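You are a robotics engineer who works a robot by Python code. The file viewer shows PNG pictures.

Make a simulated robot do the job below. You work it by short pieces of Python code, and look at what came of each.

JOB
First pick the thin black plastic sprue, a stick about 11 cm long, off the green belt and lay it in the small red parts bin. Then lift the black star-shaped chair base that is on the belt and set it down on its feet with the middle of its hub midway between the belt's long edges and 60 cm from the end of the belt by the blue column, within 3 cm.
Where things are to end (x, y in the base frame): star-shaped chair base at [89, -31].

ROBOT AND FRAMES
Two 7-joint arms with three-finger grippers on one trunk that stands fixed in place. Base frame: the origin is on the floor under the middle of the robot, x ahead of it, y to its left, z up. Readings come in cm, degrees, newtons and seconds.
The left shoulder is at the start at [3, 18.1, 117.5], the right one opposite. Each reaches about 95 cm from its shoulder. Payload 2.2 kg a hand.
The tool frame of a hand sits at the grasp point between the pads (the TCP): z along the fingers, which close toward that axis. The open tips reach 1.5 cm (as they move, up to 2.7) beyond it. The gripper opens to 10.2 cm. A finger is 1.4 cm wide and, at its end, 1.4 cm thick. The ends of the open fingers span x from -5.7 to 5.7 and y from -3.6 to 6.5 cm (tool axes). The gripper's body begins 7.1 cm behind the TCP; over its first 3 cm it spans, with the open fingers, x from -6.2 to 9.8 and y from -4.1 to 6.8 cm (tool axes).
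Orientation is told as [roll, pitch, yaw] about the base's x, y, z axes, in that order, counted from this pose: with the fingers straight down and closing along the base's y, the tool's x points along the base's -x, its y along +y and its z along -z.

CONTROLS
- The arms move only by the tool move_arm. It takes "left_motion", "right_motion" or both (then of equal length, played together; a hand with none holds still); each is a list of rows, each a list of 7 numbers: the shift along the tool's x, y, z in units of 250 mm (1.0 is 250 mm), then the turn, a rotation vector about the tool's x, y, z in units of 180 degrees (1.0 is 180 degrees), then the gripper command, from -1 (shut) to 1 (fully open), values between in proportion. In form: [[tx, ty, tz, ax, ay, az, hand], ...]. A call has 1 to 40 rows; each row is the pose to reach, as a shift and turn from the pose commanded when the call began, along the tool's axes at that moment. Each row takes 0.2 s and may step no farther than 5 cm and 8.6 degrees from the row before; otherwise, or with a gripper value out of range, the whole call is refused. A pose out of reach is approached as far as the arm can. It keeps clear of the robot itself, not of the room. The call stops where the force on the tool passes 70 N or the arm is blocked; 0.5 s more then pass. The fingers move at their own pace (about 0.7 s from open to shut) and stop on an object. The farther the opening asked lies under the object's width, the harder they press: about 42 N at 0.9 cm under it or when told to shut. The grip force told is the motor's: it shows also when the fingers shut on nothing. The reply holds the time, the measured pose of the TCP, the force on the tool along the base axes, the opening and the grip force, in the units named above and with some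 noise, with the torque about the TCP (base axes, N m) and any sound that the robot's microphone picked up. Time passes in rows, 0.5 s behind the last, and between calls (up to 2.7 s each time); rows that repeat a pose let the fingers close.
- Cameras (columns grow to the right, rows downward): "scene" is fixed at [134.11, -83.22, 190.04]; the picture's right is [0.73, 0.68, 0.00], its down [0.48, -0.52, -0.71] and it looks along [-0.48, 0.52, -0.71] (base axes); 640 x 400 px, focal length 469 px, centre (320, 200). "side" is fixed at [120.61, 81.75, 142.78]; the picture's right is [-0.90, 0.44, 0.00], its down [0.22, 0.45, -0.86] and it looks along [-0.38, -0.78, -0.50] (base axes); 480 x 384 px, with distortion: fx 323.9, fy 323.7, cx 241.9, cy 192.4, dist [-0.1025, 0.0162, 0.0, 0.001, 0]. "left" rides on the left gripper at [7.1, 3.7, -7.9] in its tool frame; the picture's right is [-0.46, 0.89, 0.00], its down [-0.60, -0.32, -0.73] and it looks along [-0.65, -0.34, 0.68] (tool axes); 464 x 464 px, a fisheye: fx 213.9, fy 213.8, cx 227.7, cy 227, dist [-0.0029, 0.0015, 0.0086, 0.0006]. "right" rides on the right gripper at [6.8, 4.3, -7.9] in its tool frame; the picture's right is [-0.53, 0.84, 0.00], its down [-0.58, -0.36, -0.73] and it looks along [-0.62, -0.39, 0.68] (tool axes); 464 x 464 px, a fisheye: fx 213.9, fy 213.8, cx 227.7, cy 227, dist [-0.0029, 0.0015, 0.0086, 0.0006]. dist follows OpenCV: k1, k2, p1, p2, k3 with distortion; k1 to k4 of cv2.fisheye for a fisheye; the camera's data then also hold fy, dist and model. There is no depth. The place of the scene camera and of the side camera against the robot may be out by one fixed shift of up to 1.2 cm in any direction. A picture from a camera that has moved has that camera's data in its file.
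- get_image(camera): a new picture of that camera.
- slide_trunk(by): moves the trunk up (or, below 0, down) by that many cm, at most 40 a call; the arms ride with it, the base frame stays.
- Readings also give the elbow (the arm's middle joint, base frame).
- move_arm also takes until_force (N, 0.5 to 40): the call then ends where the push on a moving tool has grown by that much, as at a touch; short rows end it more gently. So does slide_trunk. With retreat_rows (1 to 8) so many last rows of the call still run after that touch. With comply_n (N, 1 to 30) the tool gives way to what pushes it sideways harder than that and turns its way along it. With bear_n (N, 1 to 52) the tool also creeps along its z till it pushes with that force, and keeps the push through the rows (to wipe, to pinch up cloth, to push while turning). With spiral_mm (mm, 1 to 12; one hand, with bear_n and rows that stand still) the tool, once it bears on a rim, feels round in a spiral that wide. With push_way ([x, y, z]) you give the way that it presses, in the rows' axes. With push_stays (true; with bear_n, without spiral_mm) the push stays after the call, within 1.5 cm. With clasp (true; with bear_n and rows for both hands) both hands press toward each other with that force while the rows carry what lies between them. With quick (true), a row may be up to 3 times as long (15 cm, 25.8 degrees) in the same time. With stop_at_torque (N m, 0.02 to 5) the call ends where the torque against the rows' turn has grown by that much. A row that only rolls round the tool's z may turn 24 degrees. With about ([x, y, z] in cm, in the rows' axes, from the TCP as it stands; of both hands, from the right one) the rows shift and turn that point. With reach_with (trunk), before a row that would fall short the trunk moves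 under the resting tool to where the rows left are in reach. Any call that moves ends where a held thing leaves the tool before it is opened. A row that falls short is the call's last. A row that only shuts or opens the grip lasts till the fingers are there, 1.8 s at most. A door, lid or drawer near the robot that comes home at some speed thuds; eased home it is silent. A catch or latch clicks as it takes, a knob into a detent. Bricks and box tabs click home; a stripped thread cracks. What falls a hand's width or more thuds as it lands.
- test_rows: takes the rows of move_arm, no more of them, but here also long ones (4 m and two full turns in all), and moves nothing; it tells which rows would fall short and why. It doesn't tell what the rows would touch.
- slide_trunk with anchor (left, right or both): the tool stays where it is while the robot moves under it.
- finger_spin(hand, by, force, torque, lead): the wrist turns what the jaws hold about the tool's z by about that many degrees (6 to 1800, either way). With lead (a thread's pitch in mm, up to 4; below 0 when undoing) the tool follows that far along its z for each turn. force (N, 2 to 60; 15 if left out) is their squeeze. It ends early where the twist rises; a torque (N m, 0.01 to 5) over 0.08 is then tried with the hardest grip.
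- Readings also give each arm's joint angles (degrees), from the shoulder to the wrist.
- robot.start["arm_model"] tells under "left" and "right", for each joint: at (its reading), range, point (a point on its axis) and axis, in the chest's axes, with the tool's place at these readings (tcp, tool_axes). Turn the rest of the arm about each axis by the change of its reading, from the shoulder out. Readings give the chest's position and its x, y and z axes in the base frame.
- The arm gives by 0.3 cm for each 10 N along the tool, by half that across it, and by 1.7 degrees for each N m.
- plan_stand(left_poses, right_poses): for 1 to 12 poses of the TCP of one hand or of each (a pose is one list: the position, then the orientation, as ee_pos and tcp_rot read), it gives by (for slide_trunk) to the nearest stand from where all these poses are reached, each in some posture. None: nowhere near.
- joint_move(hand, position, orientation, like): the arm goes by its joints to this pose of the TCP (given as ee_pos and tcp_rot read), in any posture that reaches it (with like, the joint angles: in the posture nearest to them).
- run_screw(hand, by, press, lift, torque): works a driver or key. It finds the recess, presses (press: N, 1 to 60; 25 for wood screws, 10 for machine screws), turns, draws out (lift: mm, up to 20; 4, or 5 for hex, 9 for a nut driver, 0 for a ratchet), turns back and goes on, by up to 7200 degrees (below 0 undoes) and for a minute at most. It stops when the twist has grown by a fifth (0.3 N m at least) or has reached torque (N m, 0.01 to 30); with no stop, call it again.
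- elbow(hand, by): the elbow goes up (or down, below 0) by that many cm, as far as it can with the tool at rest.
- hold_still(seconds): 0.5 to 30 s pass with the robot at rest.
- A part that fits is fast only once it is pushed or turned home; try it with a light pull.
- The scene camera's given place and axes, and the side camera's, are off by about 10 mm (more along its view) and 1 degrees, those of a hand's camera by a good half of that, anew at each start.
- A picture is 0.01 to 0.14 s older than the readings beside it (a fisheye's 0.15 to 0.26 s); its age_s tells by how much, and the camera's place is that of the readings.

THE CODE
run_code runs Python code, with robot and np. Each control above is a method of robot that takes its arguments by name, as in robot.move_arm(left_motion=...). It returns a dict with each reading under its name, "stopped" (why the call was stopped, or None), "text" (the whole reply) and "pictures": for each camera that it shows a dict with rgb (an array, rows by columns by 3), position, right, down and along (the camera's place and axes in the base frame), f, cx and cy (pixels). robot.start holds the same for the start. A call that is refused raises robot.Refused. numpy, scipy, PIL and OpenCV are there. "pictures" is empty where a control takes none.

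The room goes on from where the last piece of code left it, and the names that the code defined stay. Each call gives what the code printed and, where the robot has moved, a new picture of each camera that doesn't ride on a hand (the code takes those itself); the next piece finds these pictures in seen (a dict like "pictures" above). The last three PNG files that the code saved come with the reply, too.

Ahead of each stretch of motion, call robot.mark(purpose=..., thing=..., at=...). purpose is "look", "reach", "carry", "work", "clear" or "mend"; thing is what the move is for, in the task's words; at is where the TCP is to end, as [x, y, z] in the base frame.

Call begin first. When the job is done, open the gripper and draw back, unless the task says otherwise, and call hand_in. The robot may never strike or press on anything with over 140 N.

Request:
begin()

```text
The code runs in /workdir/runs/start0.
clock: 0.0
left_ee_pos: [49.5, -0.85, 122.37]
left_tcp_rot: [-0.1, 0.0, -0.1]
left_wrist_force: [0.6, -0.6, 0.0]
left_ft_torque: [0.0, -0.02, -0.02]
left_width: 10.0
left_finger_force: 0.1
left_joint angles: [-30.4, 25.0, 5.4, 84.9, -17.8, 75.7, 36.5]
left_elbow: [20.75, 18.9, 150.59]
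right_ee_pos: [42.32, -49.18, 123.25]
right_tcp_rot: [0.2, 0.1, 0.0]
right_wrist_force: [-0.5, 0.2, -0.4]
right_ft_torque: [0.02, -0.02, 0.01]
right_width: 9.95
right_finger_force: 0.1
right_joint angles: [26.1, 3.2, 9.0, 81.4, -18.3, 77.8, -23.5]
right_elbow: [10.82, -34.25, 150.12]
trunk travel left (down, up): [-25.9, 28.1]
chest position: [0.39, -0.34, 117.23]
chest axes: [[1.0, -0.0004, -0.0026], [0.0004, 1.0, 0.0014], [0.0026, -0.0014, 1.0]]
at 0 s; pictures: scene, side
```

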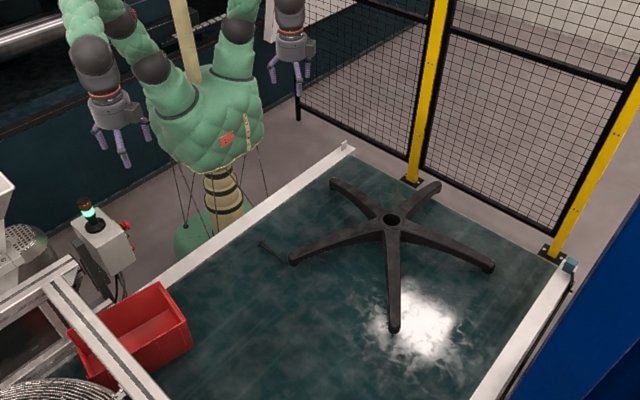

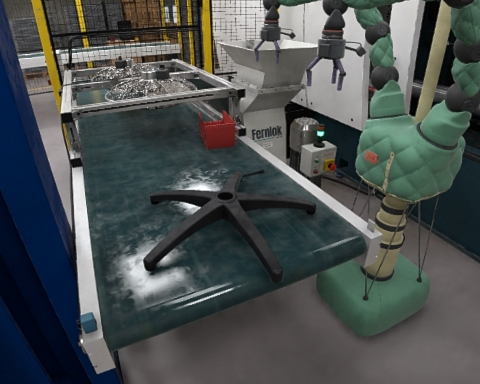

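```python
import numpy as np, cv2
from PIL import Image
print(robot.start.keys())
print(robot.start['arm_model'])
P0={}
for c in ['scene','side','left','right']:
    r=robot.get_image(camera=c)
    p=r['pictures'][c]; P0[c]=p
    print(c,{k:v for k,v in p.items() if k!='rgb'})
Image.fromarray(P0['scene']['rgb']).resize((1600,1000),Image.LANCZOS).save('a.png')
Image.fromarray(P0['side']['rgb']).resize((1440,1152),Image.LANCZOS).save('b.png')
Image.fromarray(np.hstack([P0['left']['rgb'],P0['right']['rgb']])).resize((1856,928),Image.LANCZOS).save('c.png')
```

```text
dict_keys(['stopped', 'text', 'clock', 'left_ee_pos', 'left_tcp_rot', 'left_wrist_force', 'left_ft_torque', 'left_width', 'left_finger_force', 'left_joint angles', 'left_elbow', 'right_ee_pos', 'right_tcp_rot', 'right_wrist_force', 'right_ft_torque', 'right_width', 'right_finger_force', 'right_joint angles', 'right_elbow', 'trunk travel left (down, up)', 'chest position', 'chest axes', 'pictures', 'arm_model'])
{'left': {'at': [-30.44, 25.01, 5.43, 84.91, -17.77, 75.67, 36.48], 'range': [[-129.0, 129.0], [-84.0, 118.0], [-26.0, 95.0], [2.0, 147.0], [-164.0, 164.0], [-115.0, 115.0], [-172.0, 172.0]], 'point': [[2.73, 12.53, -15.61], [2.69, 18.29, 0.12], [9.47, 20.37, 17.44], [20.43, 19.19, 33.04], [30.45, 13.22, 33.88], [48.78, -0.35, 28.18], [48.81, -0.37, 21.18]], 'axis': [[-0.0025, 0.3442, 0.9389], [0.5074, 0.8095, -0.2955], [0.5074, 0.8095, -0.2955], [0.5074, 0.8095, -0.2955], [-0.7798, 0.5772, 0.2423], [0.5951, 0.8037, 0.0006], [-0.0046, 0.0027, 1.0]], 'slides': [False, False, False, False, False, False, False], 'tcp': [48.88, -0.41, 5.33], 'tool_axes': [[-1.0, 0.0006, -0.0046], [0.0006, 1.0, -0.0027], [0.0046, -0.0027, -1.0]]}, 'right': {'at': [26.06, 3.2, 9.03, 81.43, -18.34, 77.77, -23.49], 'range': [[-129.0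, 129.0], [-84.0, 118.0], [-26.0, 95.0], [2.0, 147.0], [-164.0, 164.0], [-115.0, 115.0], [-172.0, 172.0]], 'point': [[2.73, -12.24, -15.58], [2.69, -17.96, 0.17], [3.59, -24.77, 17.58], [10.45, -33.92, 32.88], [20.57, -39.63, 34.12], [41.66, -48.8, 29.25], [41.69, -48.81, 22.25]], 'axis': [[0.0025, 0.3416, -0.9399], [0.4385, 0.8443, 0.308], [0.4385, 0.8443, 0.308], [0.4385, 0.8443, 0.308], [0.8971, -0.3902, -0.2074], [0.3989, 0.917, 0.0001], [0.0043, -0.0017, -1.0]], 'slides': [False, False, False, False, False, False, False], 'tcp': [41.75, -48.84, 6.4], 'tool_axes': [[-1.0, 0.0004, -0.0043], [0.0004, 1.0, -0.0017], [0.0043, -0.0017, -1.0]]}}
scene {'position': array([134.11, -83.22, 190.04]), 'right': array([0.7327, 0.6805, 0.    ]), 'down': array([ 0.4817, -0.5187, -0.7063]), 'along': array([-0.4807,  0.5175, -0.7079]), 'f': 469.1, 'cx': 320.0, 'cy': 200.0, 'age_s': 0.035}
side {'position': array([120.61,  81.75, 142.78]), 'right': array([-0.8976,  0.4409,  0.    ]), 'down': array([ 0.2219,  0.4518, -0.8641]), 'along': array([-0.3809, -0.7755, -0.5034]), 'f': 323.9, 'cx': 241.9, 'cy': 192.4, 'fy': 323.7, 'dist': array([-0.1025,  0.0162,  0.    ,  0.001 ,  0.    ]), 'model': 'radial', 'age_s': 0.024}
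left {'position': array([ 42.39,   2.9 , 130.22]), 'right': array([ 0.4658,  0.8849, -0.0009]), 'down': array([ 0.6036, -0.3169,  0.7316]), 'along': array([ 0.647 , -0.3414, -0.6818]), 'f': 213.9, 'cx': 227.7, 'cy': 227.0, 'fy': 213.8, 'dist': array([-0.0029,  0.0015,  0.0086,  0.0006]), 'model': 'fisheye', 'age_s': 0.25}
right {'position': array([ 35.68, -44.9 , 131.19]), 'right': array([5.352e-01, 8.448e-01, 3.000e-04]), 'down': array([ 0.5776, -0.3662,  0.7296]), 'along': array([ 0.6165, -0.3903, -0.6838]), 'f': 213.9, 'cx': 227.7, 'cy': 227.0, 'fy': 213.8, 'dist': array([-0.0029,  0.0015,  0.0086,  0.0006]), 'model': 'fisheye', 'age_s': 0.196}
at 0 s; pictures: a.png, b.png, c.png
```

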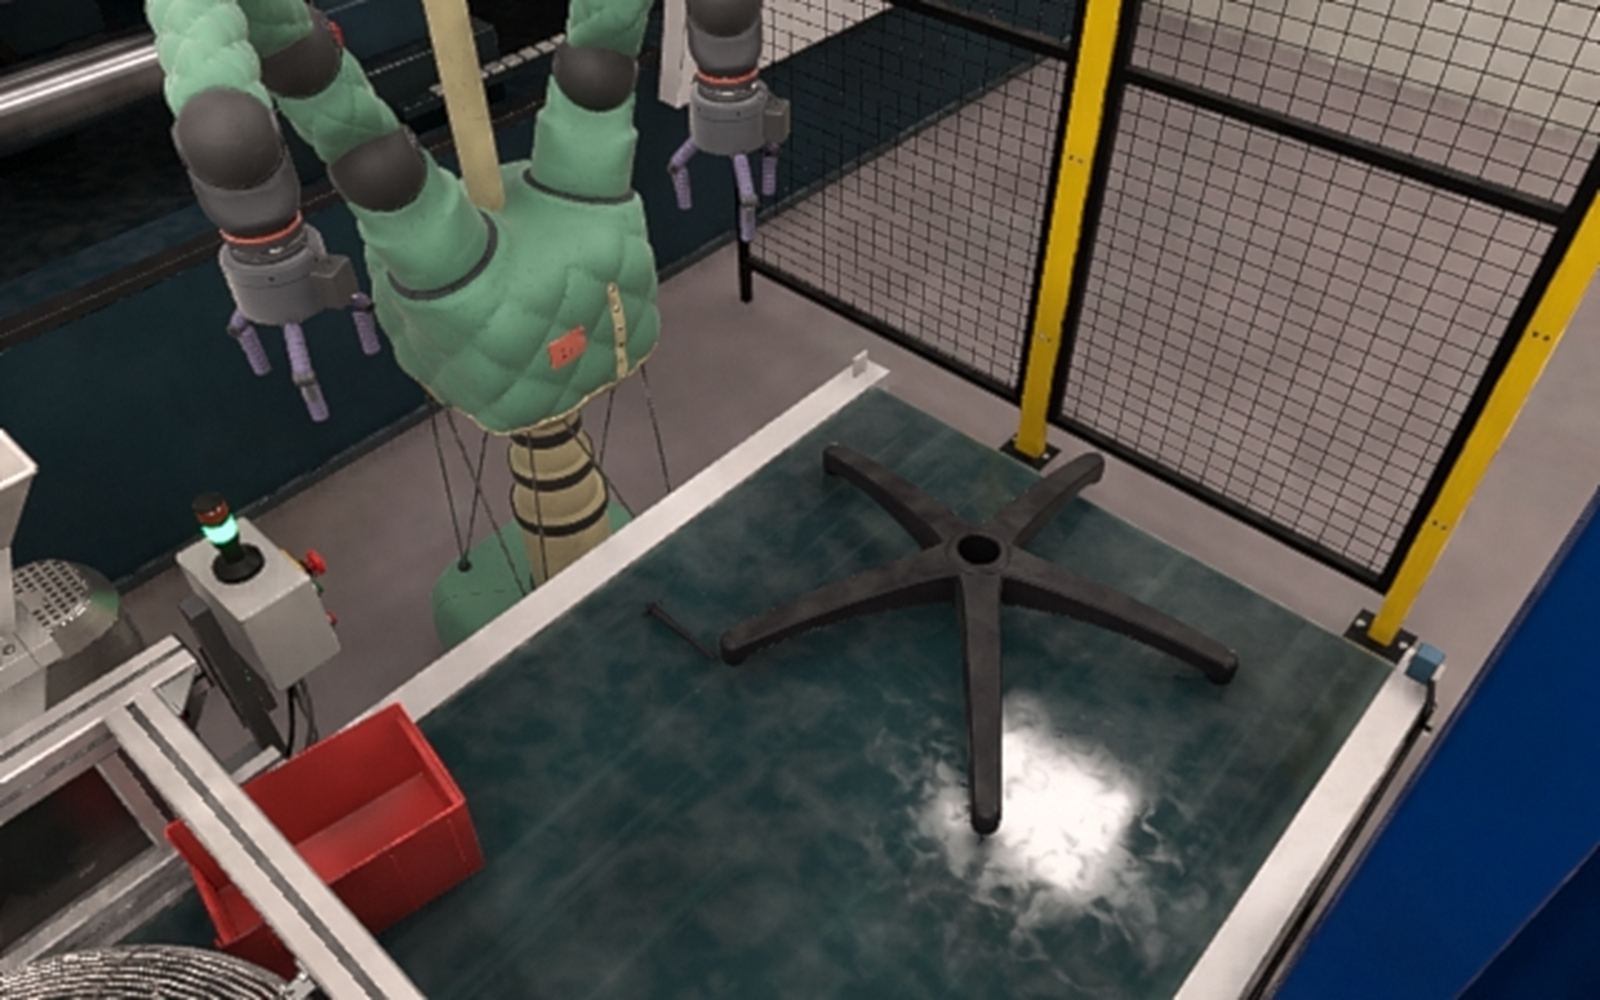

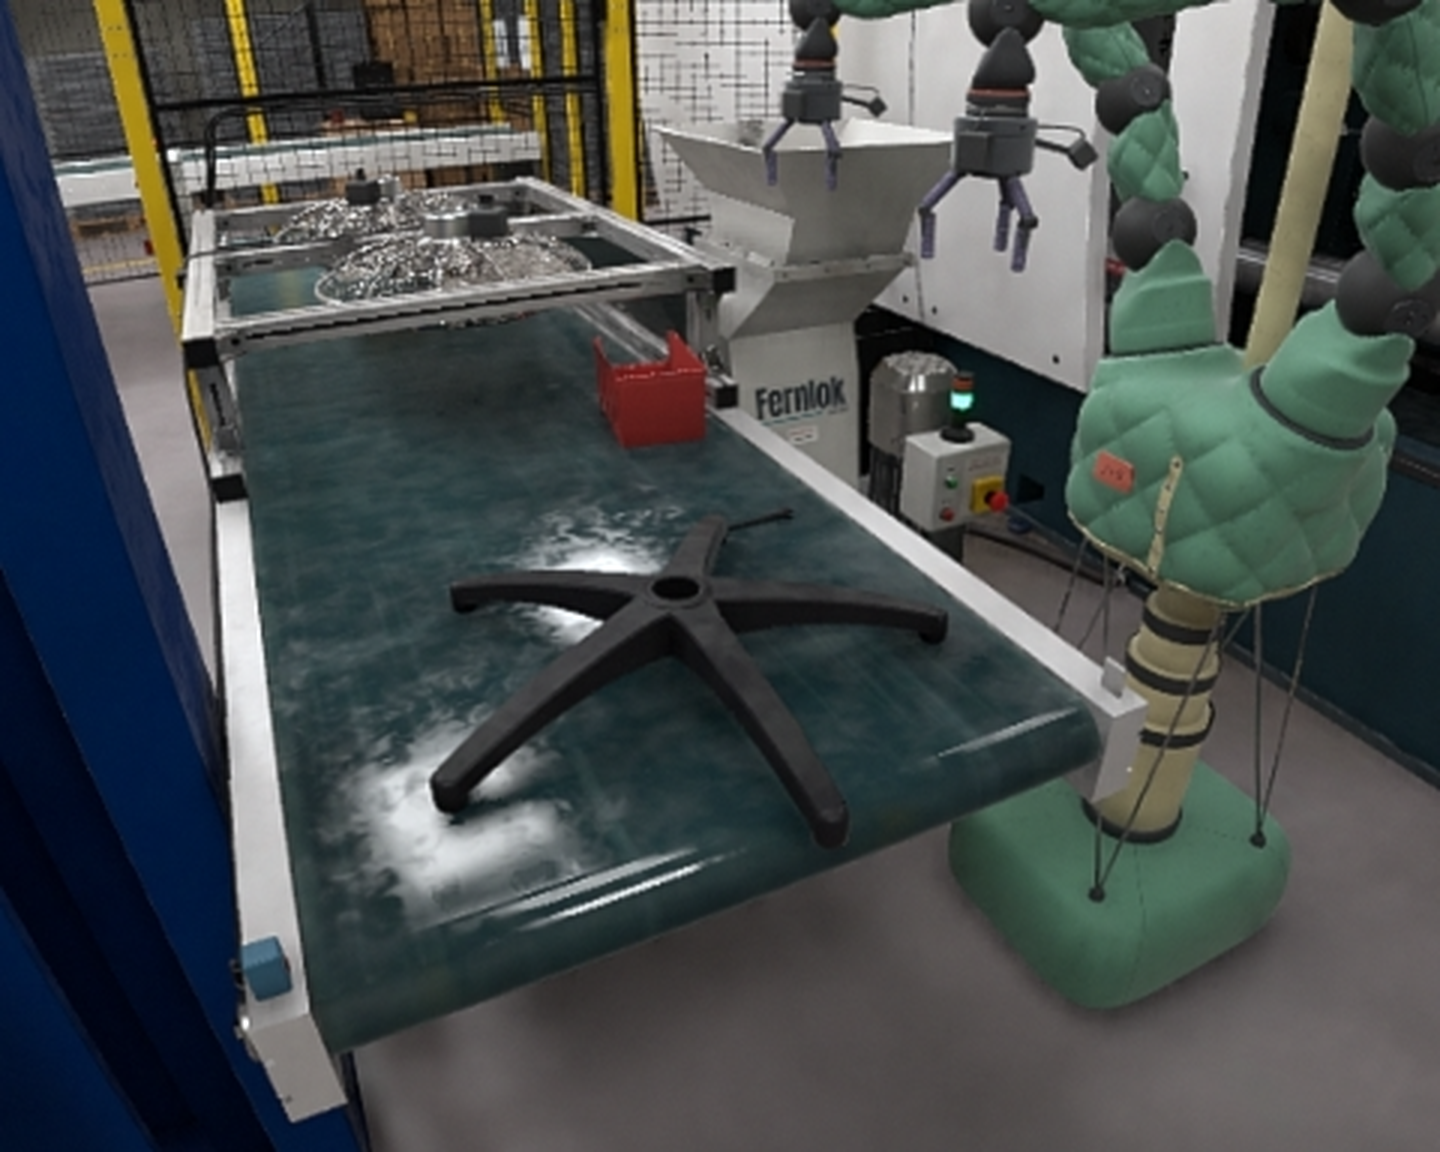

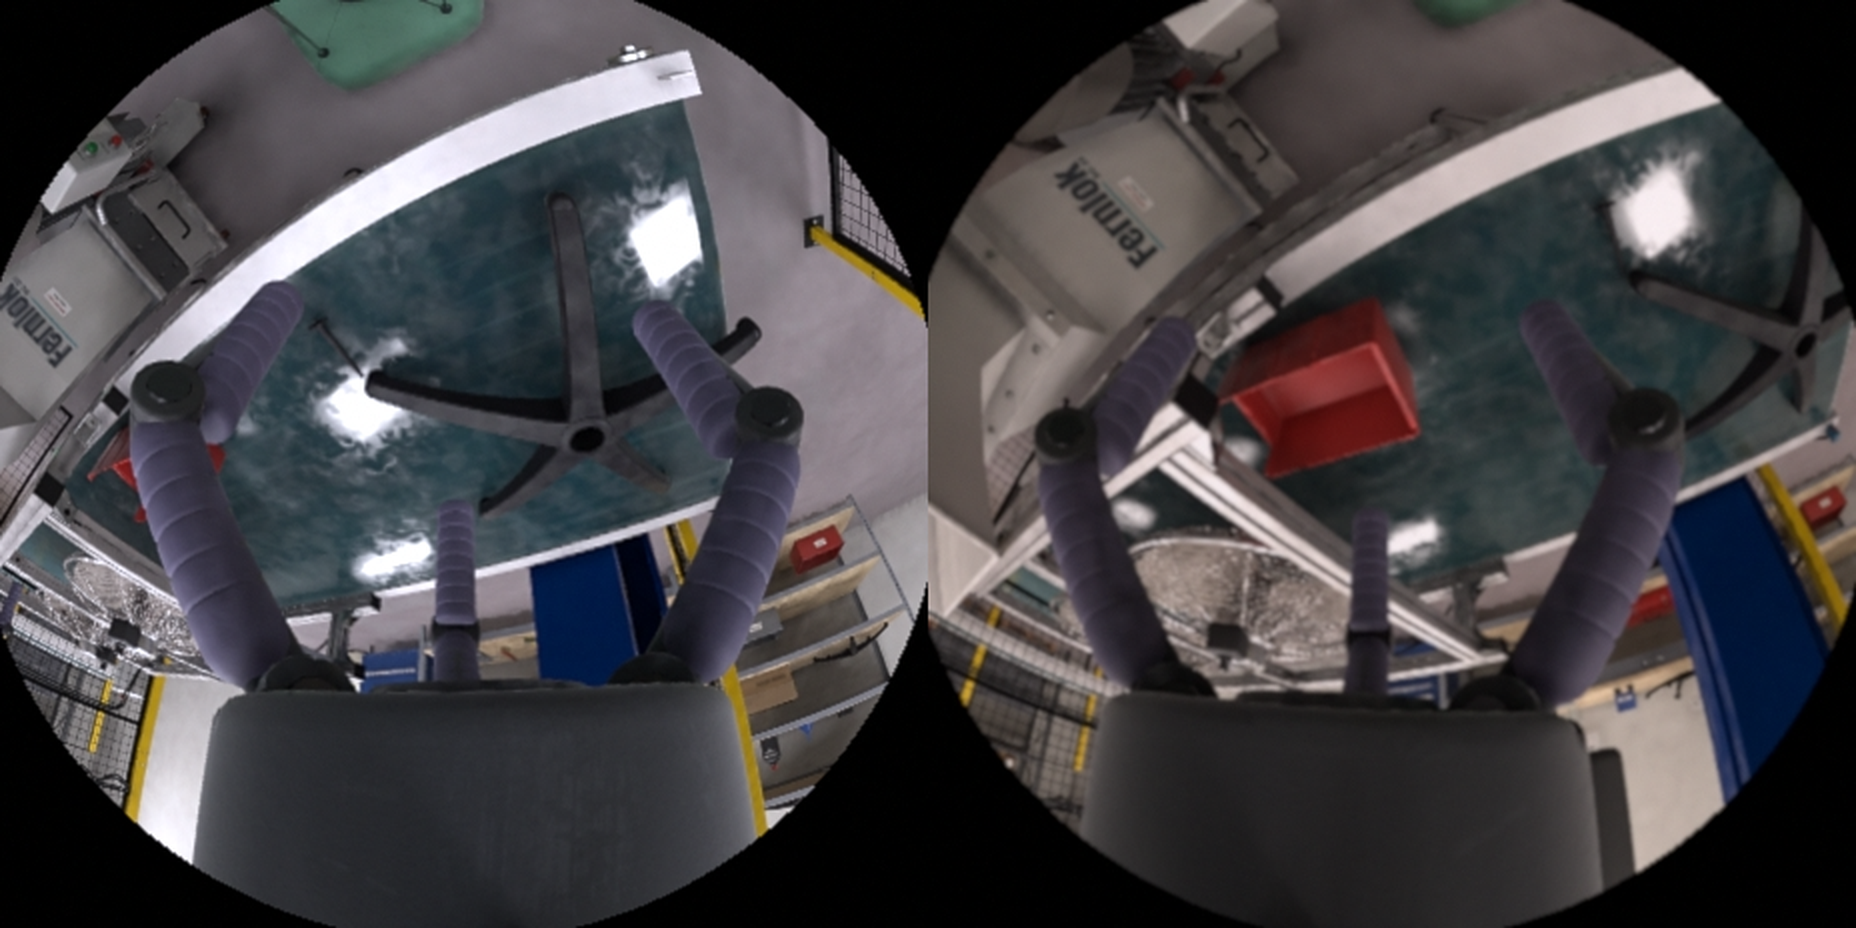

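```python
from scipy.spatial.transform import Rotation as Rot
from scipy.optimize import least_squares
from PIL import ImageDraw
def avg(c,n=8):
    ps=[robot.get_image(camera=c)['pictures'][c] for _ in range(n)]
    p=dict(ps[-1]); p['rgb']=np.mean([q['rgb'].astype(float) for q in ps],0).round().astype(np.uint8)
    for k in ['position','right','down','along']:
        p[k]=np.mean([q[k] for q in ps],0)
    return p
def camR(p):
    M=np.array([p['right'],p['down'],p['along']],float)
    u,s,vt=np.linalg.svd(M); return u@vt
def proj(p,X):
    X=np.atleast_2d(np.array(X,float))
    c=(X-p['position'])@camR(p).T
    fx=p['f']; fy=p.get('fy',fx); m=p.get('model')
    if m=='fisheye':
        r=np.hypot(c[:,0],c[:,1]); th=np.arctan2(r,c[:,2]); k=p['dist']
        d=th*(1+k[0]*th**2+k[1]*th**4+k[2]*th**6+k[3]*th**8)
        x=c[:,0]/r*d; y=c[:,1]/r*d
    else:
        x=c[:,0]/c[:,2]; y=c[:,1]/c[:,2]
        if m=='radial':
            k1,k2,p1,p2,k3=p['dist']; r2=x*x+y*y; s=1+k1*r2+k2*r2**2+k3*r2**3
            x,y=x*s+2*p1*x*y+p2*(r2+2*x*x), y*s+p1*(r2+2*y*y)+2*p2*x*y
    return np.c_[fx*x+p['cx'],fy*y+p['cy']]
def ray(p,uv):
    fx=p['f']; fy=p.get('fy',fx); m=p.get('model')
    x=(uv[0]-p['cx'])/fx; y=(uv[1]-p['cy'])/fy
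    if m=='fisheye':
        d=np.hypot(x,y); th=d; k=p['dist']
        for _ in range(30): th=d/(1+k[0]*th**2+k[1]*th**4+k[2]*th**6+k[3]*th**8)
        v=np.array([x/d*np.sin(th),y/d*np.sin(th),np.cos(th)])
    elif m=='radial':
        K=np.array([[fx,0,p['cx']],[0,fy,p['cy']],[0,0,1.]])
        q=cv2.undistortPoints(np.array([[uv]],float),K,np.array(p['dist'],float))[0,0]
        v=np.array([q[0],q[1],1])
    else: v=np.array([x,y,1])
    v=camR(p).T@v; return v/np.linalg.norm(v)
def onz(p,uv,z):
    d=ray(p,uv); o=np.array(p['position'],float); return o+d*(z-o[2])/d[2]
def tri(obs):
    A=np.zeros((3,3)); b=np.zeros(3)
    for p,uv in obs:
        d=ray(p,uv); M=np.eye(3)-np.outer(d,d); A+=M; b+=M@p['position']
    X=np.linalg.solve(A,b)
    return X.round(2),[ (proj(p,X)[0]-uv).round(1) for p,uv in obs]
def crop(p,x0,y0,x1,y1,s=6,gamma=0.7,pts=None,step=10,lines=None):
    im=p['rgb'][y0:y1,x0:x1].astype(float)/255
    im=Image.fromarray((im**gamma*255).astype(np.uint8)).resize(((x1-x0)*s,(y1-y0)*s),Image.BICUBIC)
    d=ImageDraw.Draw(im)
    for x in range((x0//step+1)*step,x1,step):
        X=(x-x0+.5)*s; d.line([X,0,X,8],fill='yellow'); d.text((X-8,9),str(x),fill='yellow')
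        for y in range((y0//step+1)*step,y1,step):
            Y=(y-y0+.5)*s; d.point([X,Y],fill='yellow'); d.ellipse([X-1,Y-1,X+1,Y+1],fill='yellow')
    for y in range((y0//step+1)*step,y1,step):
        Y=(y-y0+.5)*s; d.line([0,Y,8,Y],fill='yellow'); d.text((10,Y-5),str(y),fill='yellow')
    if pts is not None:
        for u,v in proj(p,pts):
            X=(u-x0+.5)*s; Y=(v-y0+.5)*s; d.ellipse([X-2,Y-2,X+2,Y+2],outline='red')
    if lines is not None:
        for L in lines:
            q=proj(p,L); d.line([((u-x0+.5)*s,(v-y0+.5)*s) for u,v in q],fill='cyan')
    return im
A0={c:avg(c) for c in ['scene','side','left','right']}
crop(A0['scene'],240,130,510,350,6).save('a.png')
crop(A0['side'],130,150,330,295,8).save('b.png')
crop(A0['left'],140,80,400,270,6).save('c.png')
```

```text
at 0 s; pictures: a.png, b.png, c.png
```

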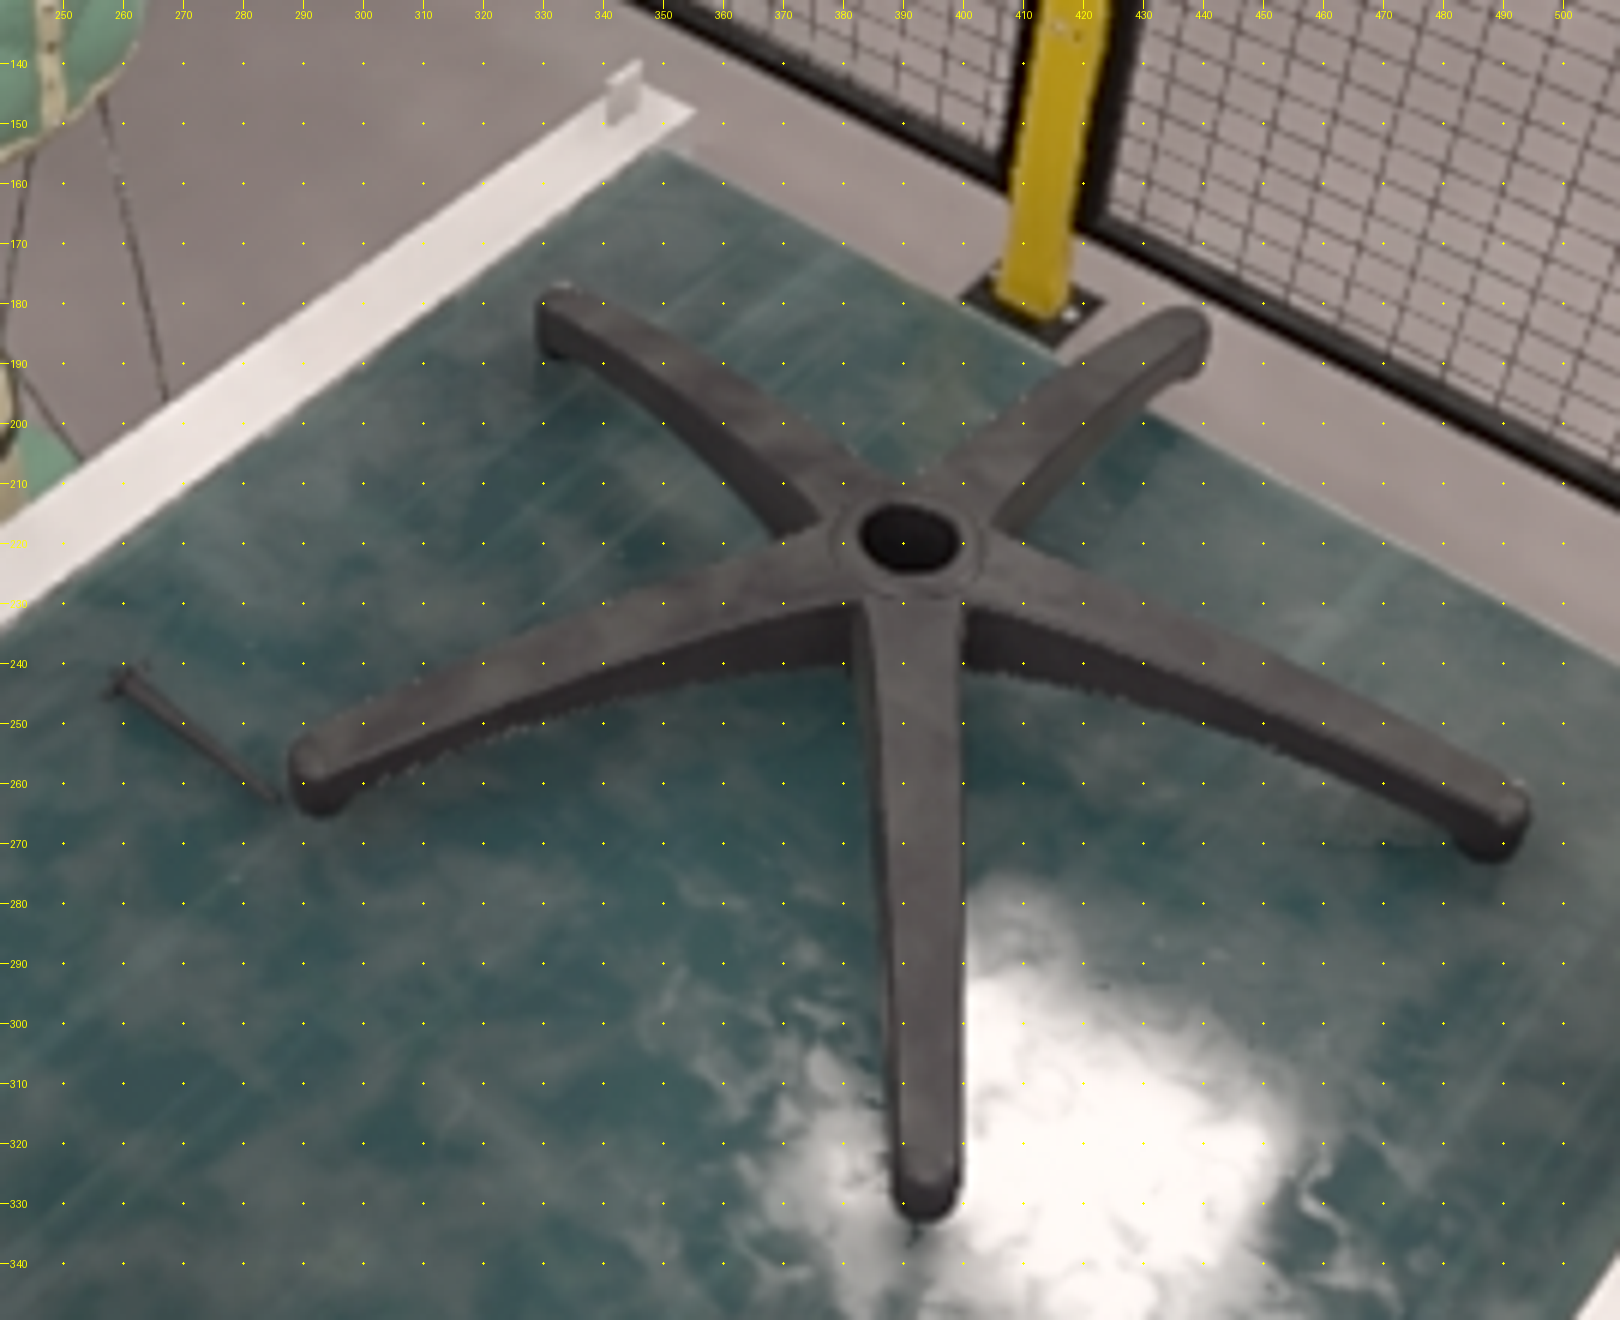

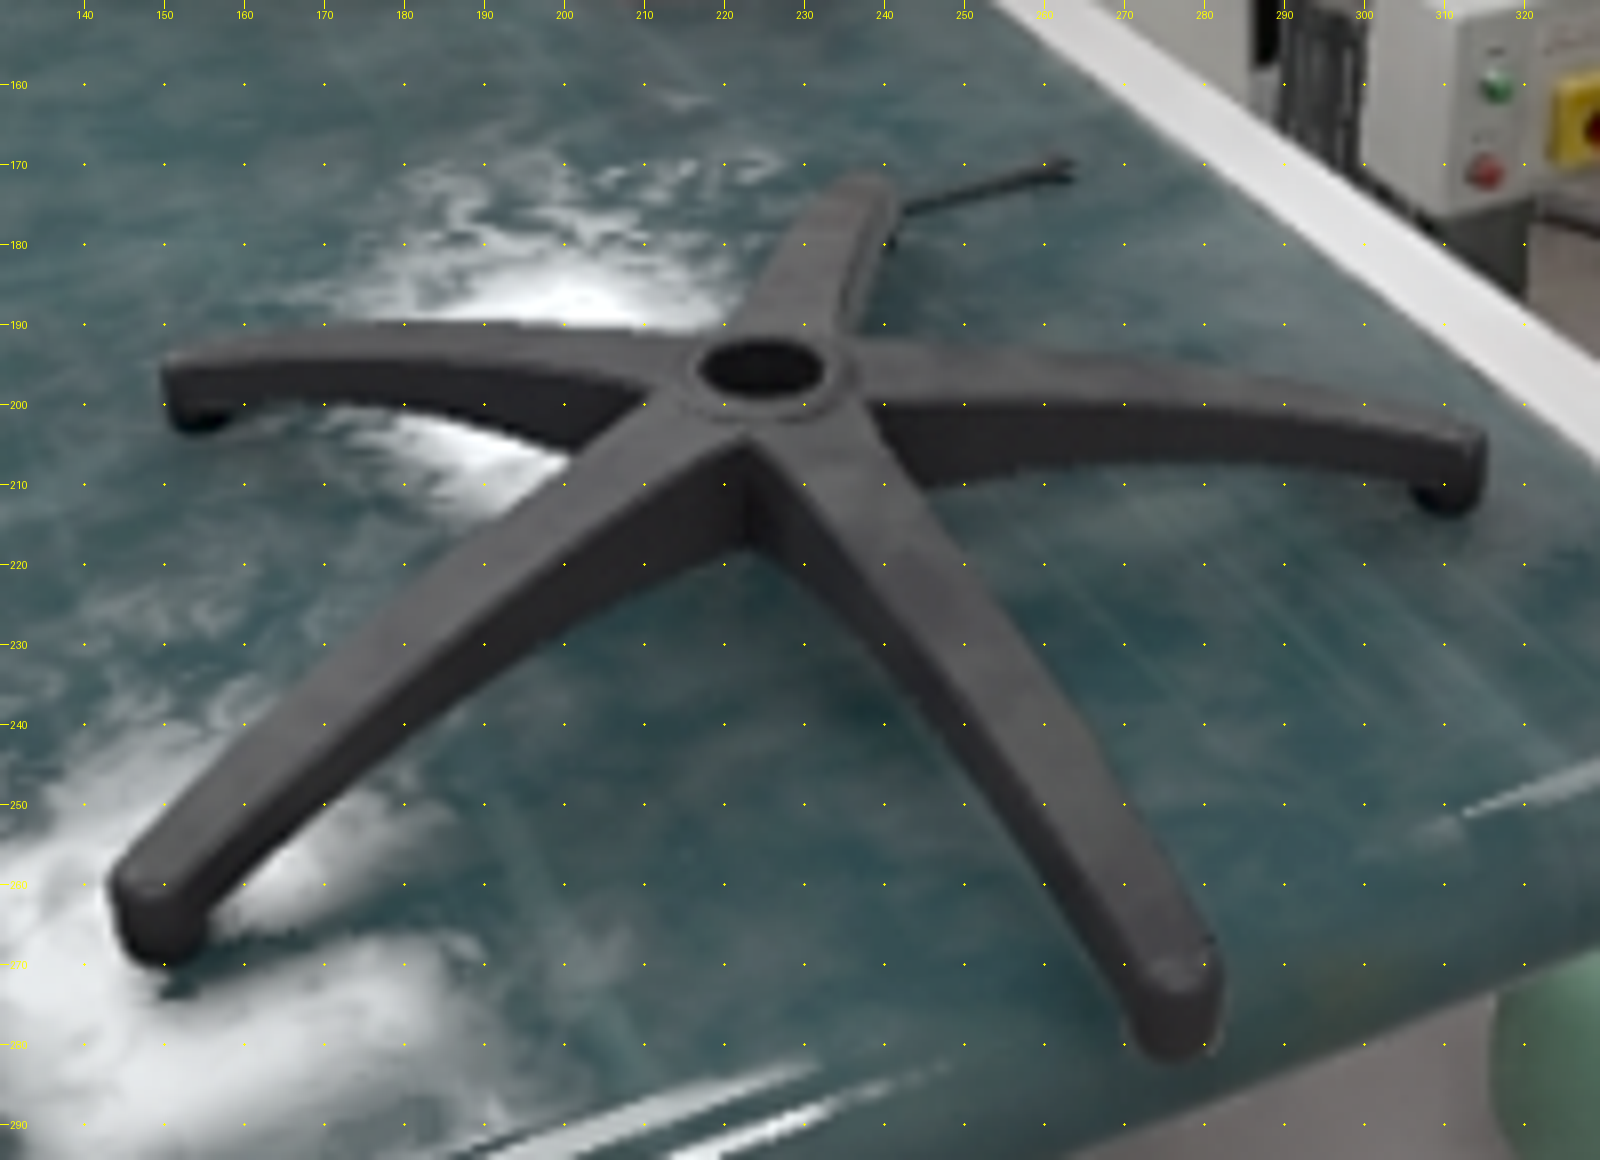

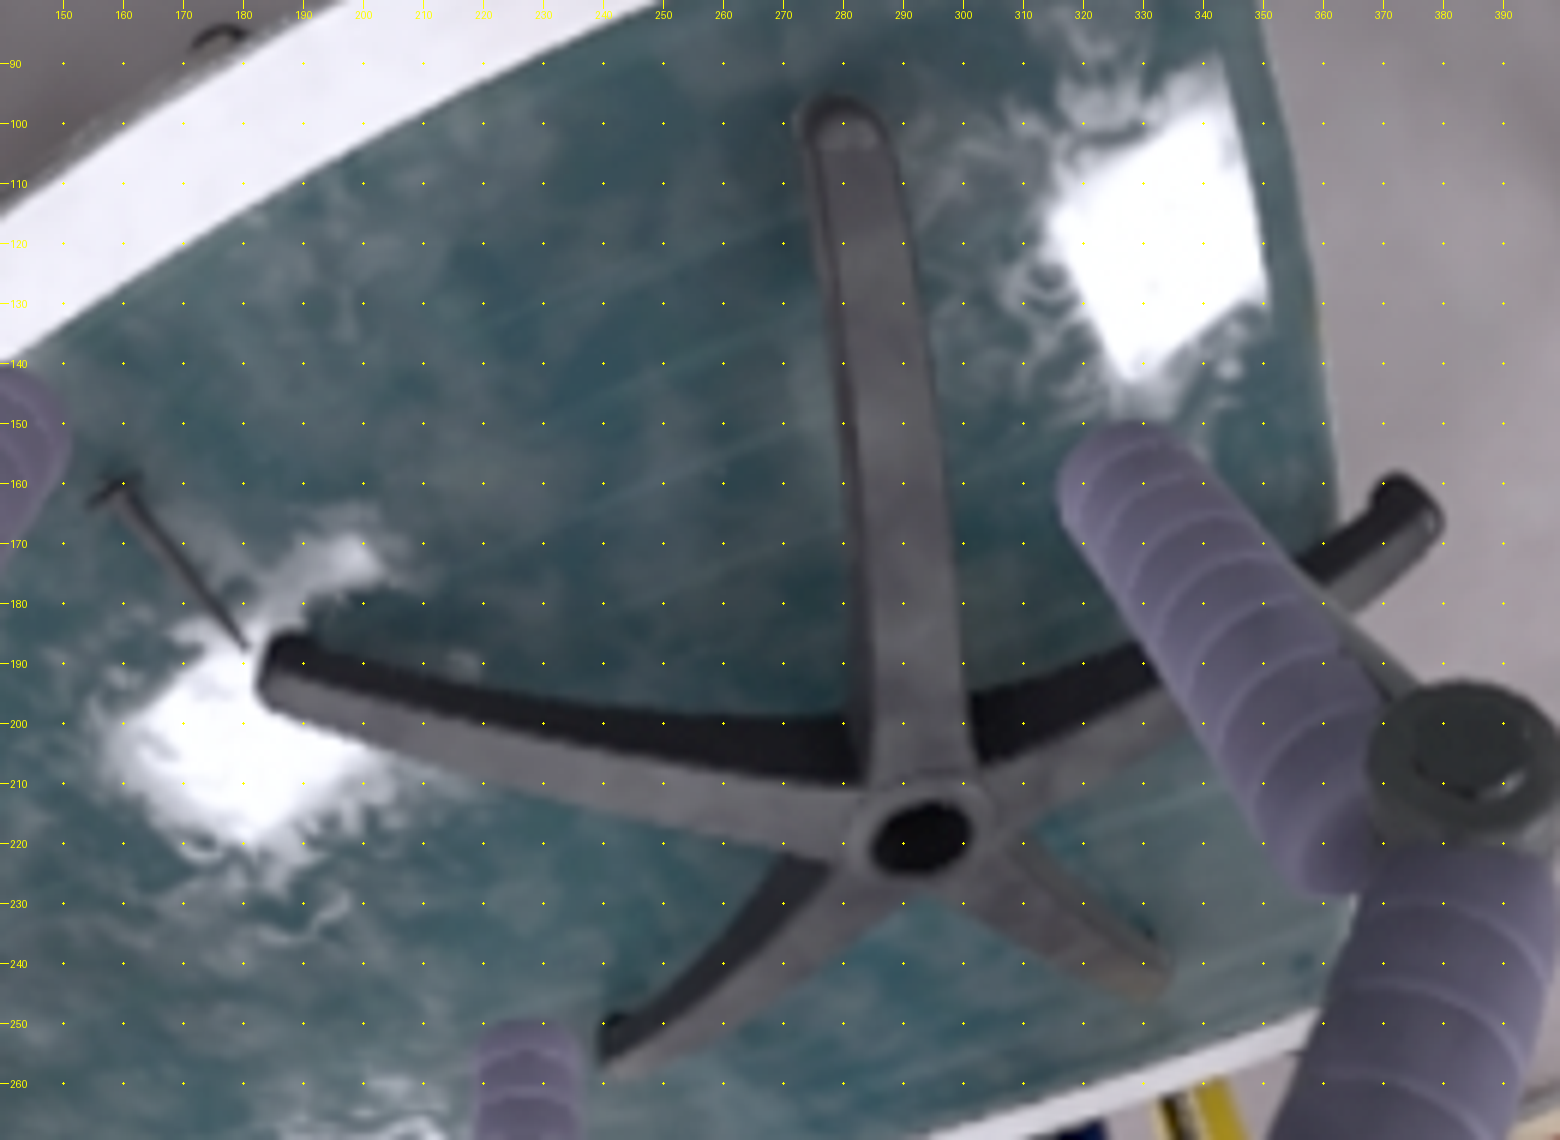

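```python
S,D,L,Rr=A0['scene'],A0['side'],A0['left'],A0['right']
print('hub',tri([(S,(391,219.3)),(D,(224.6,195.6)),(L,(293,219.2))]))
print('sprue head',tri([(S,(260,243)),(D,(262,170.8)),(L,(158.8,161))]))
print('sprue tip',tri([(S,(286,263)),(L,(180.7,187.8))]))
crop(Rr,120,90,464,300,5).save('a.png')
crop(S,40,190,240,400,7).save('b.png')
crop(D,180,0,400,200,7).save('c.png')
```

```text
hub (array([86.32, -0.62, 89.45]), [array([ 1.6, -1.6]), array([0. , 0.7]), array([-2.4, -0.1])])
sprue head (array([ 57.76, -27.63,  79.49]), [array([ 0.9, -2.3]), array([-1.2,  1.6]), array([-2.8,  0.3])])
sprue tip (array([ 69.18, -27.67,  78.56]), [array([ 1., -0.]), array([-0.9, -0.2])])
at 0 s; pictures: a.png, b.png, c.png
```

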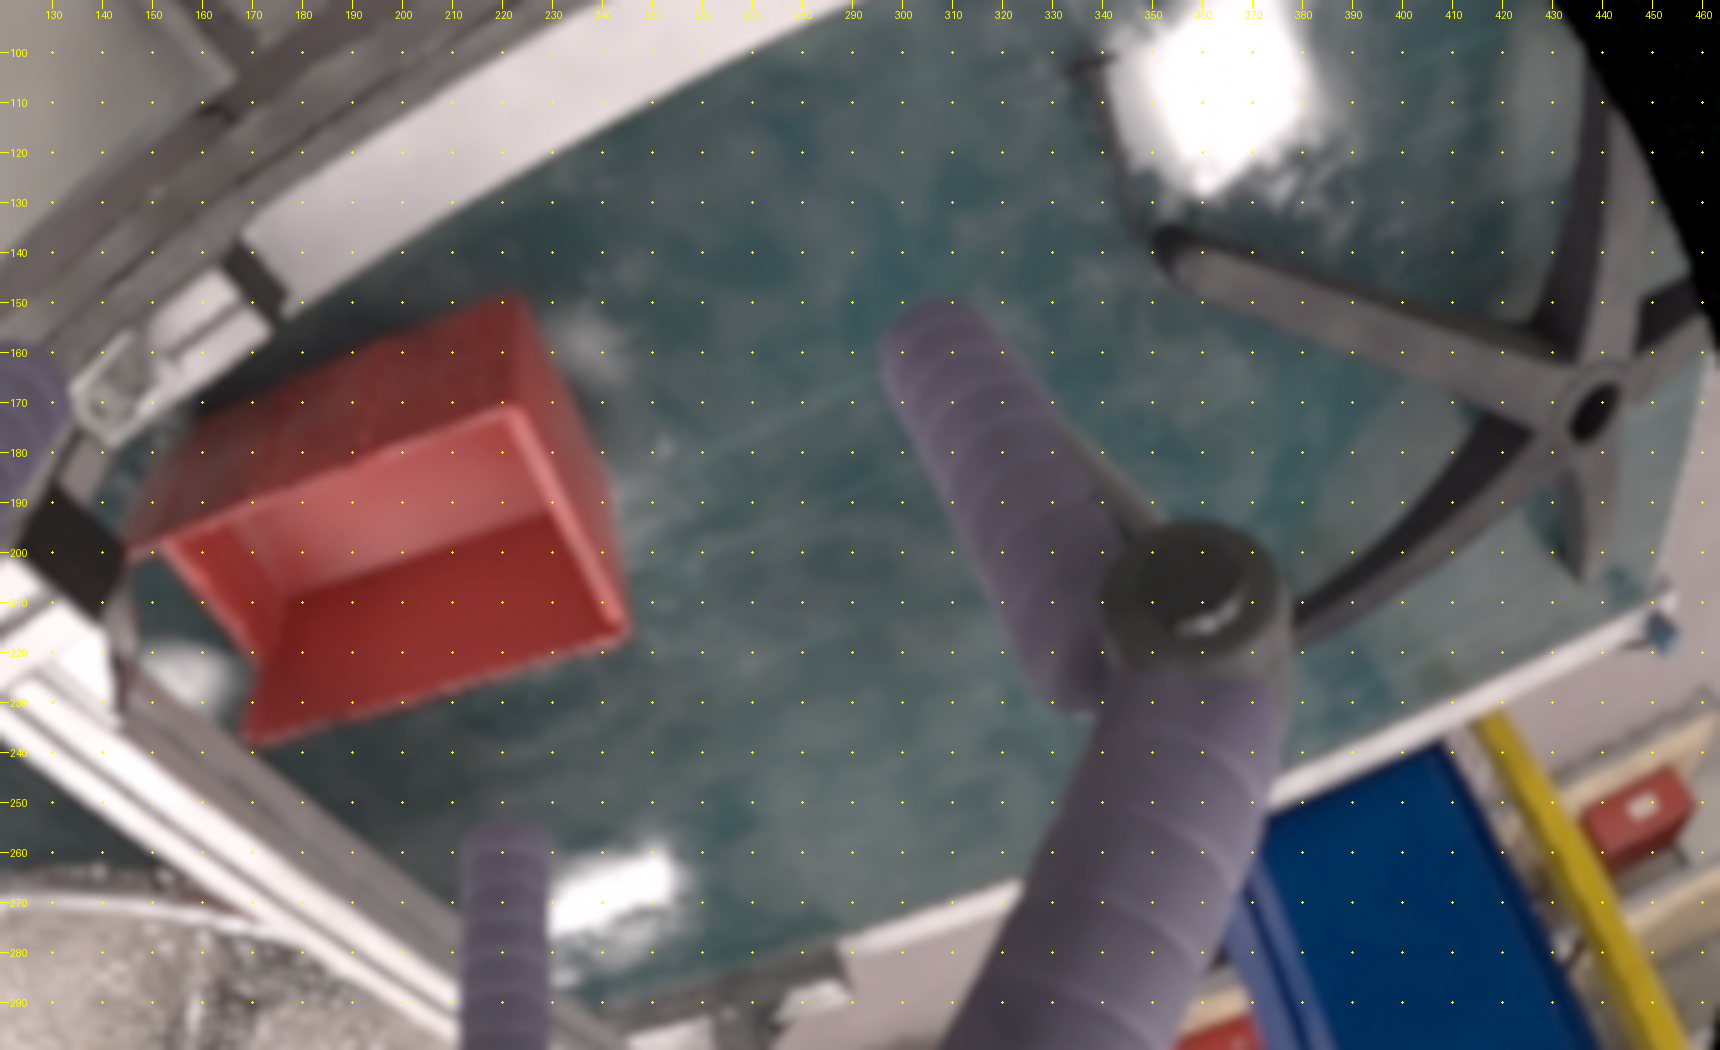

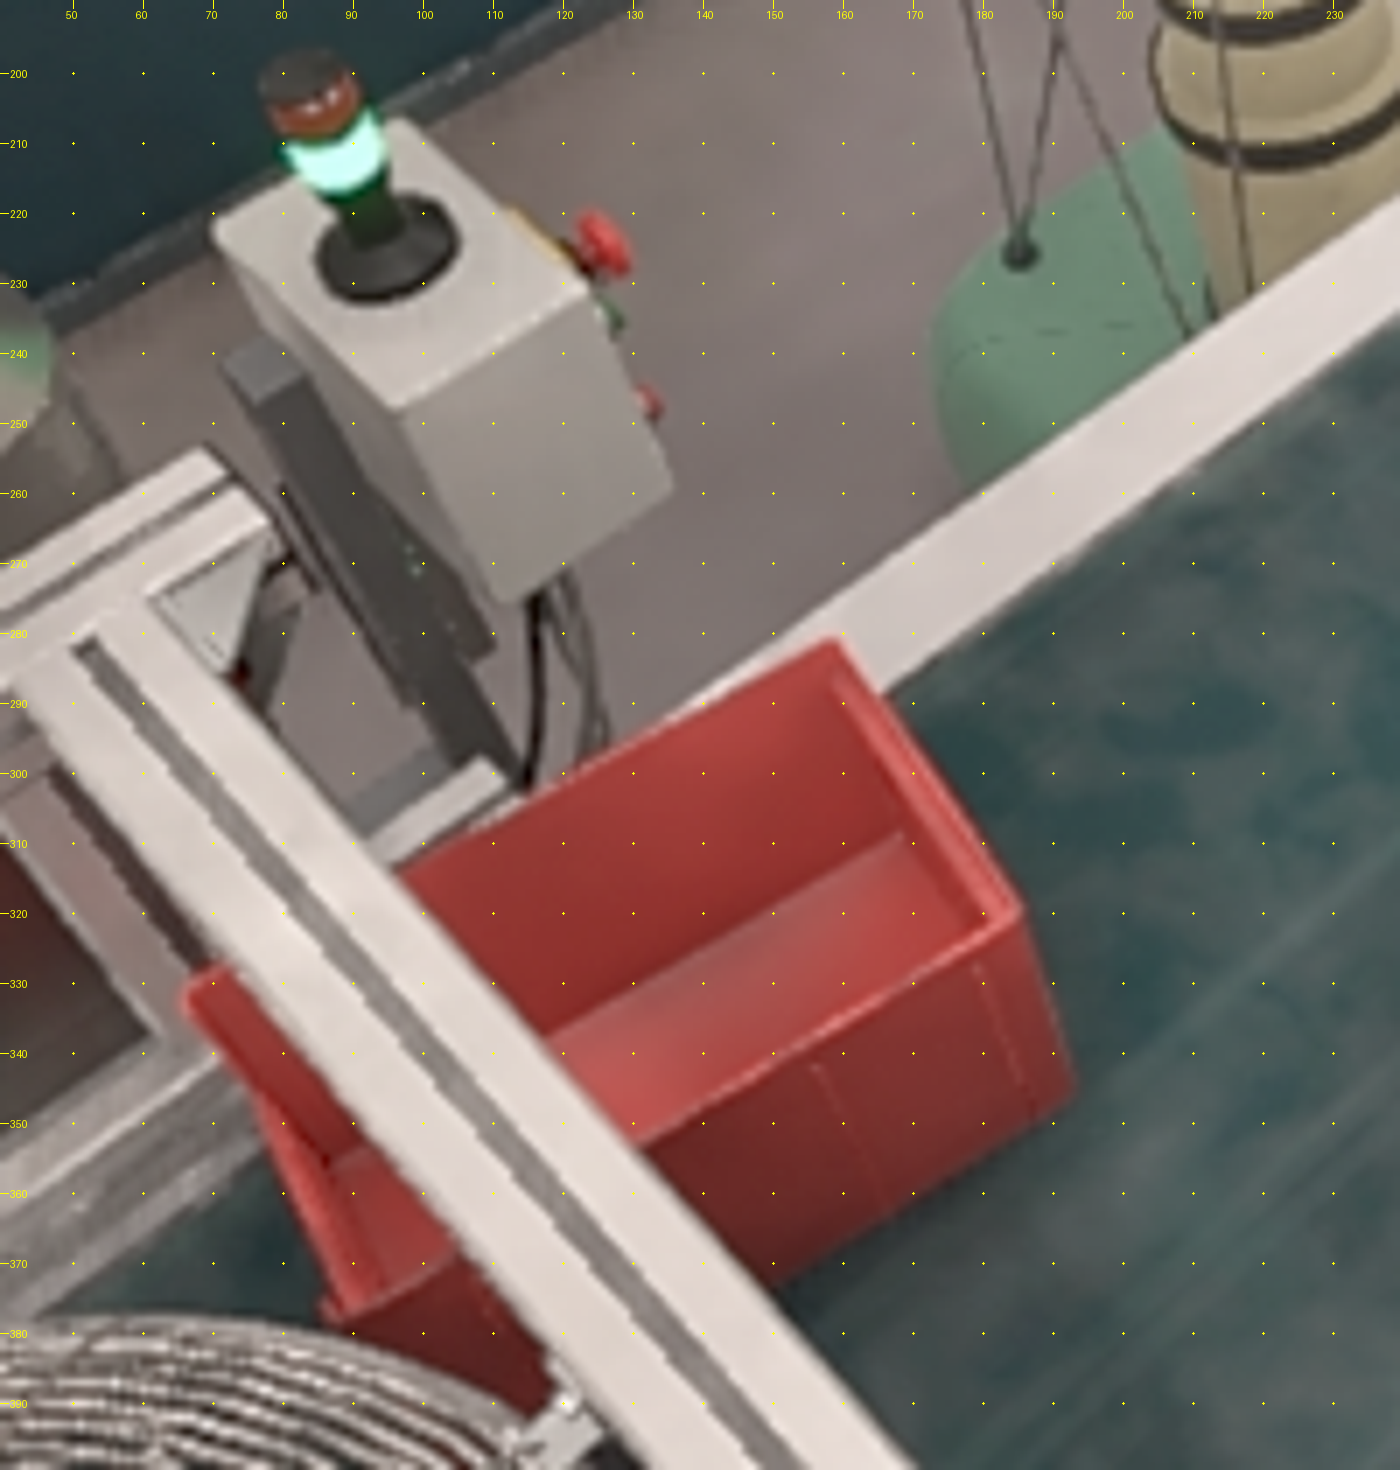

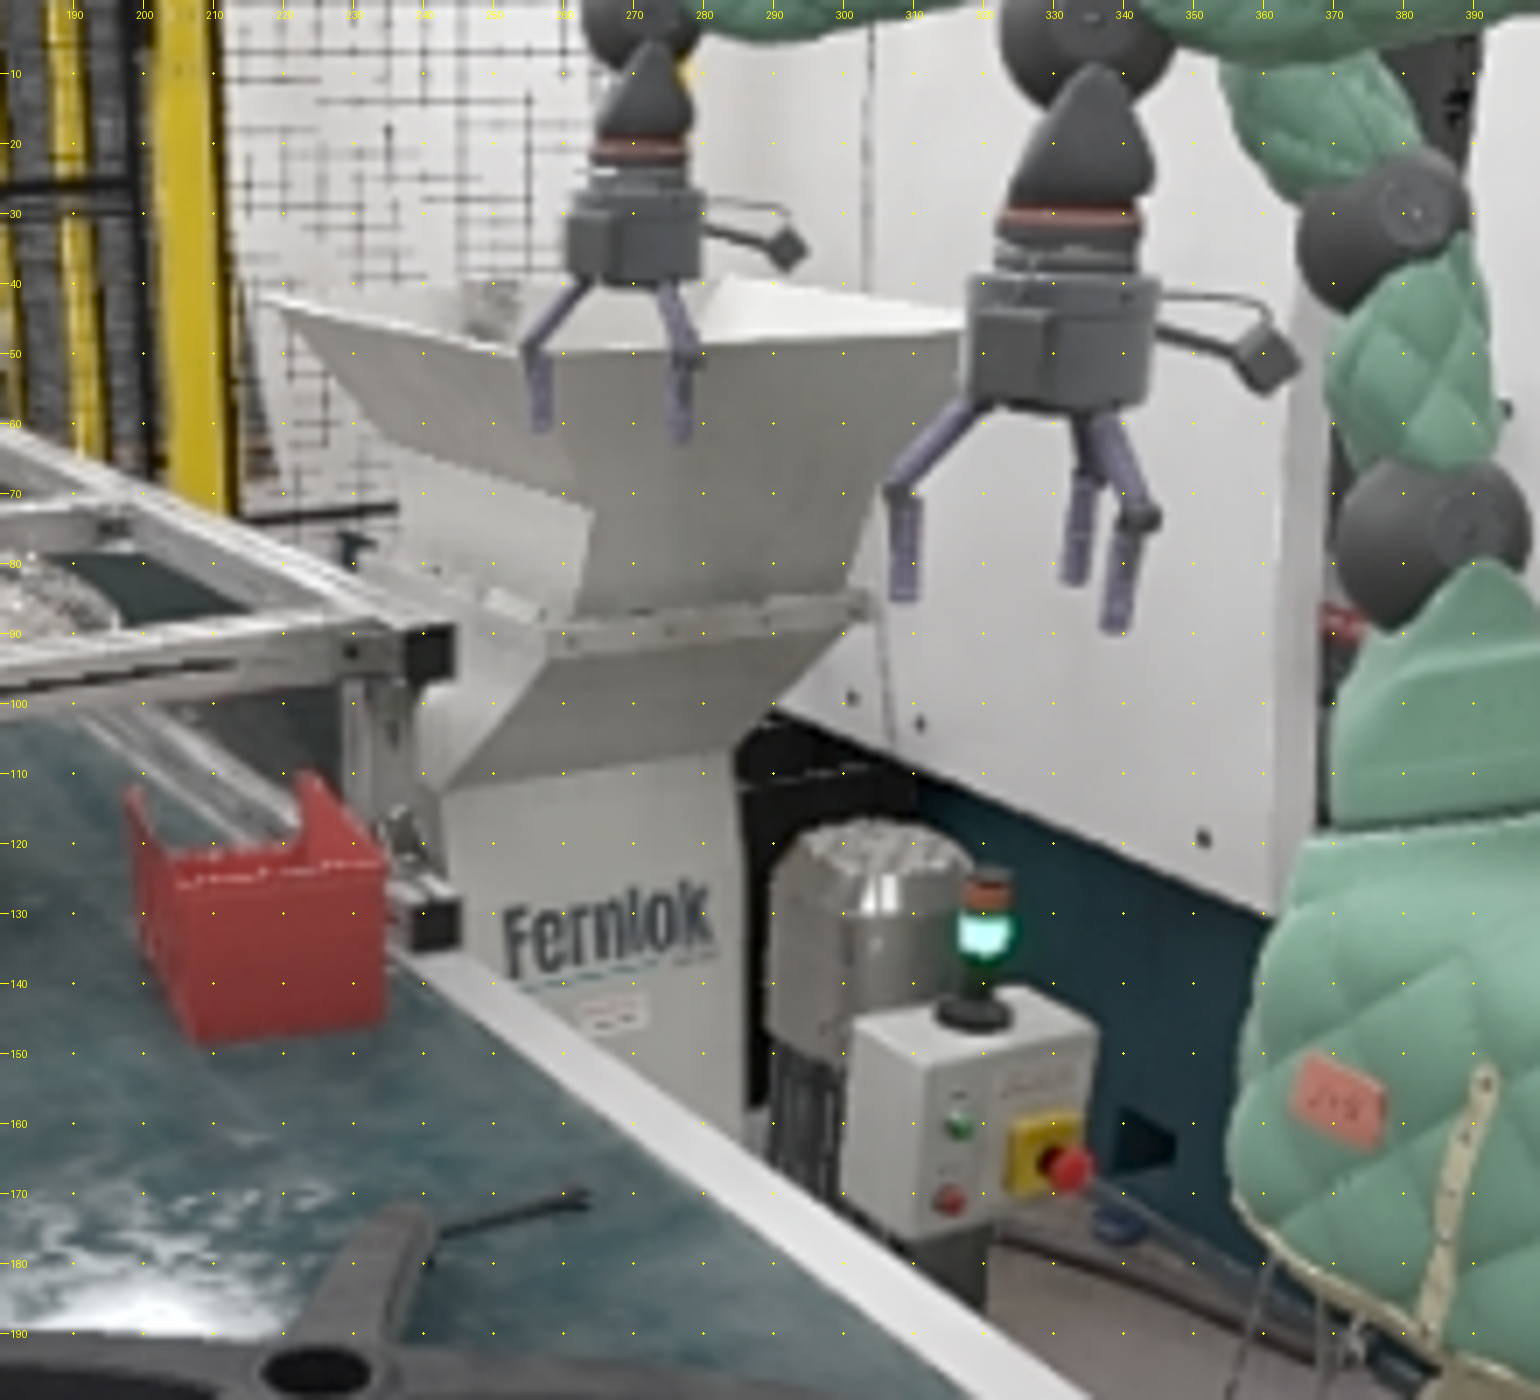

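```python
def sheet(ims,cols):
    w=max(i.width for i in ims); h=max(i.height for i in ims)
    rows=(len(ims)+cols-1)//cols
    o=Image.new('RGB',(w*cols,h*rows))
    for k,i in enumerate(ims): o.paste(i,((k%cols)*w,(k//cols)*h))
    return o
sheet([crop(S,70,80,170,180,8),crop(S,245,10,345,110,8),crop(S,510,225,610,325,8),crop(S,290,110,390,210,8)],2).save('a.png')
sheet([crop(D,50,284,150,384,8),crop(D,320,190,420,290,8),crop(L,280,0,380,100,8),crop(Rr,340,10,440,110,8)],2).save('b.png')
crop(L,30,110,430,380,4).save('c.png')
```

```text
at 0 s; pictures: a.png, b.png, c.png
```

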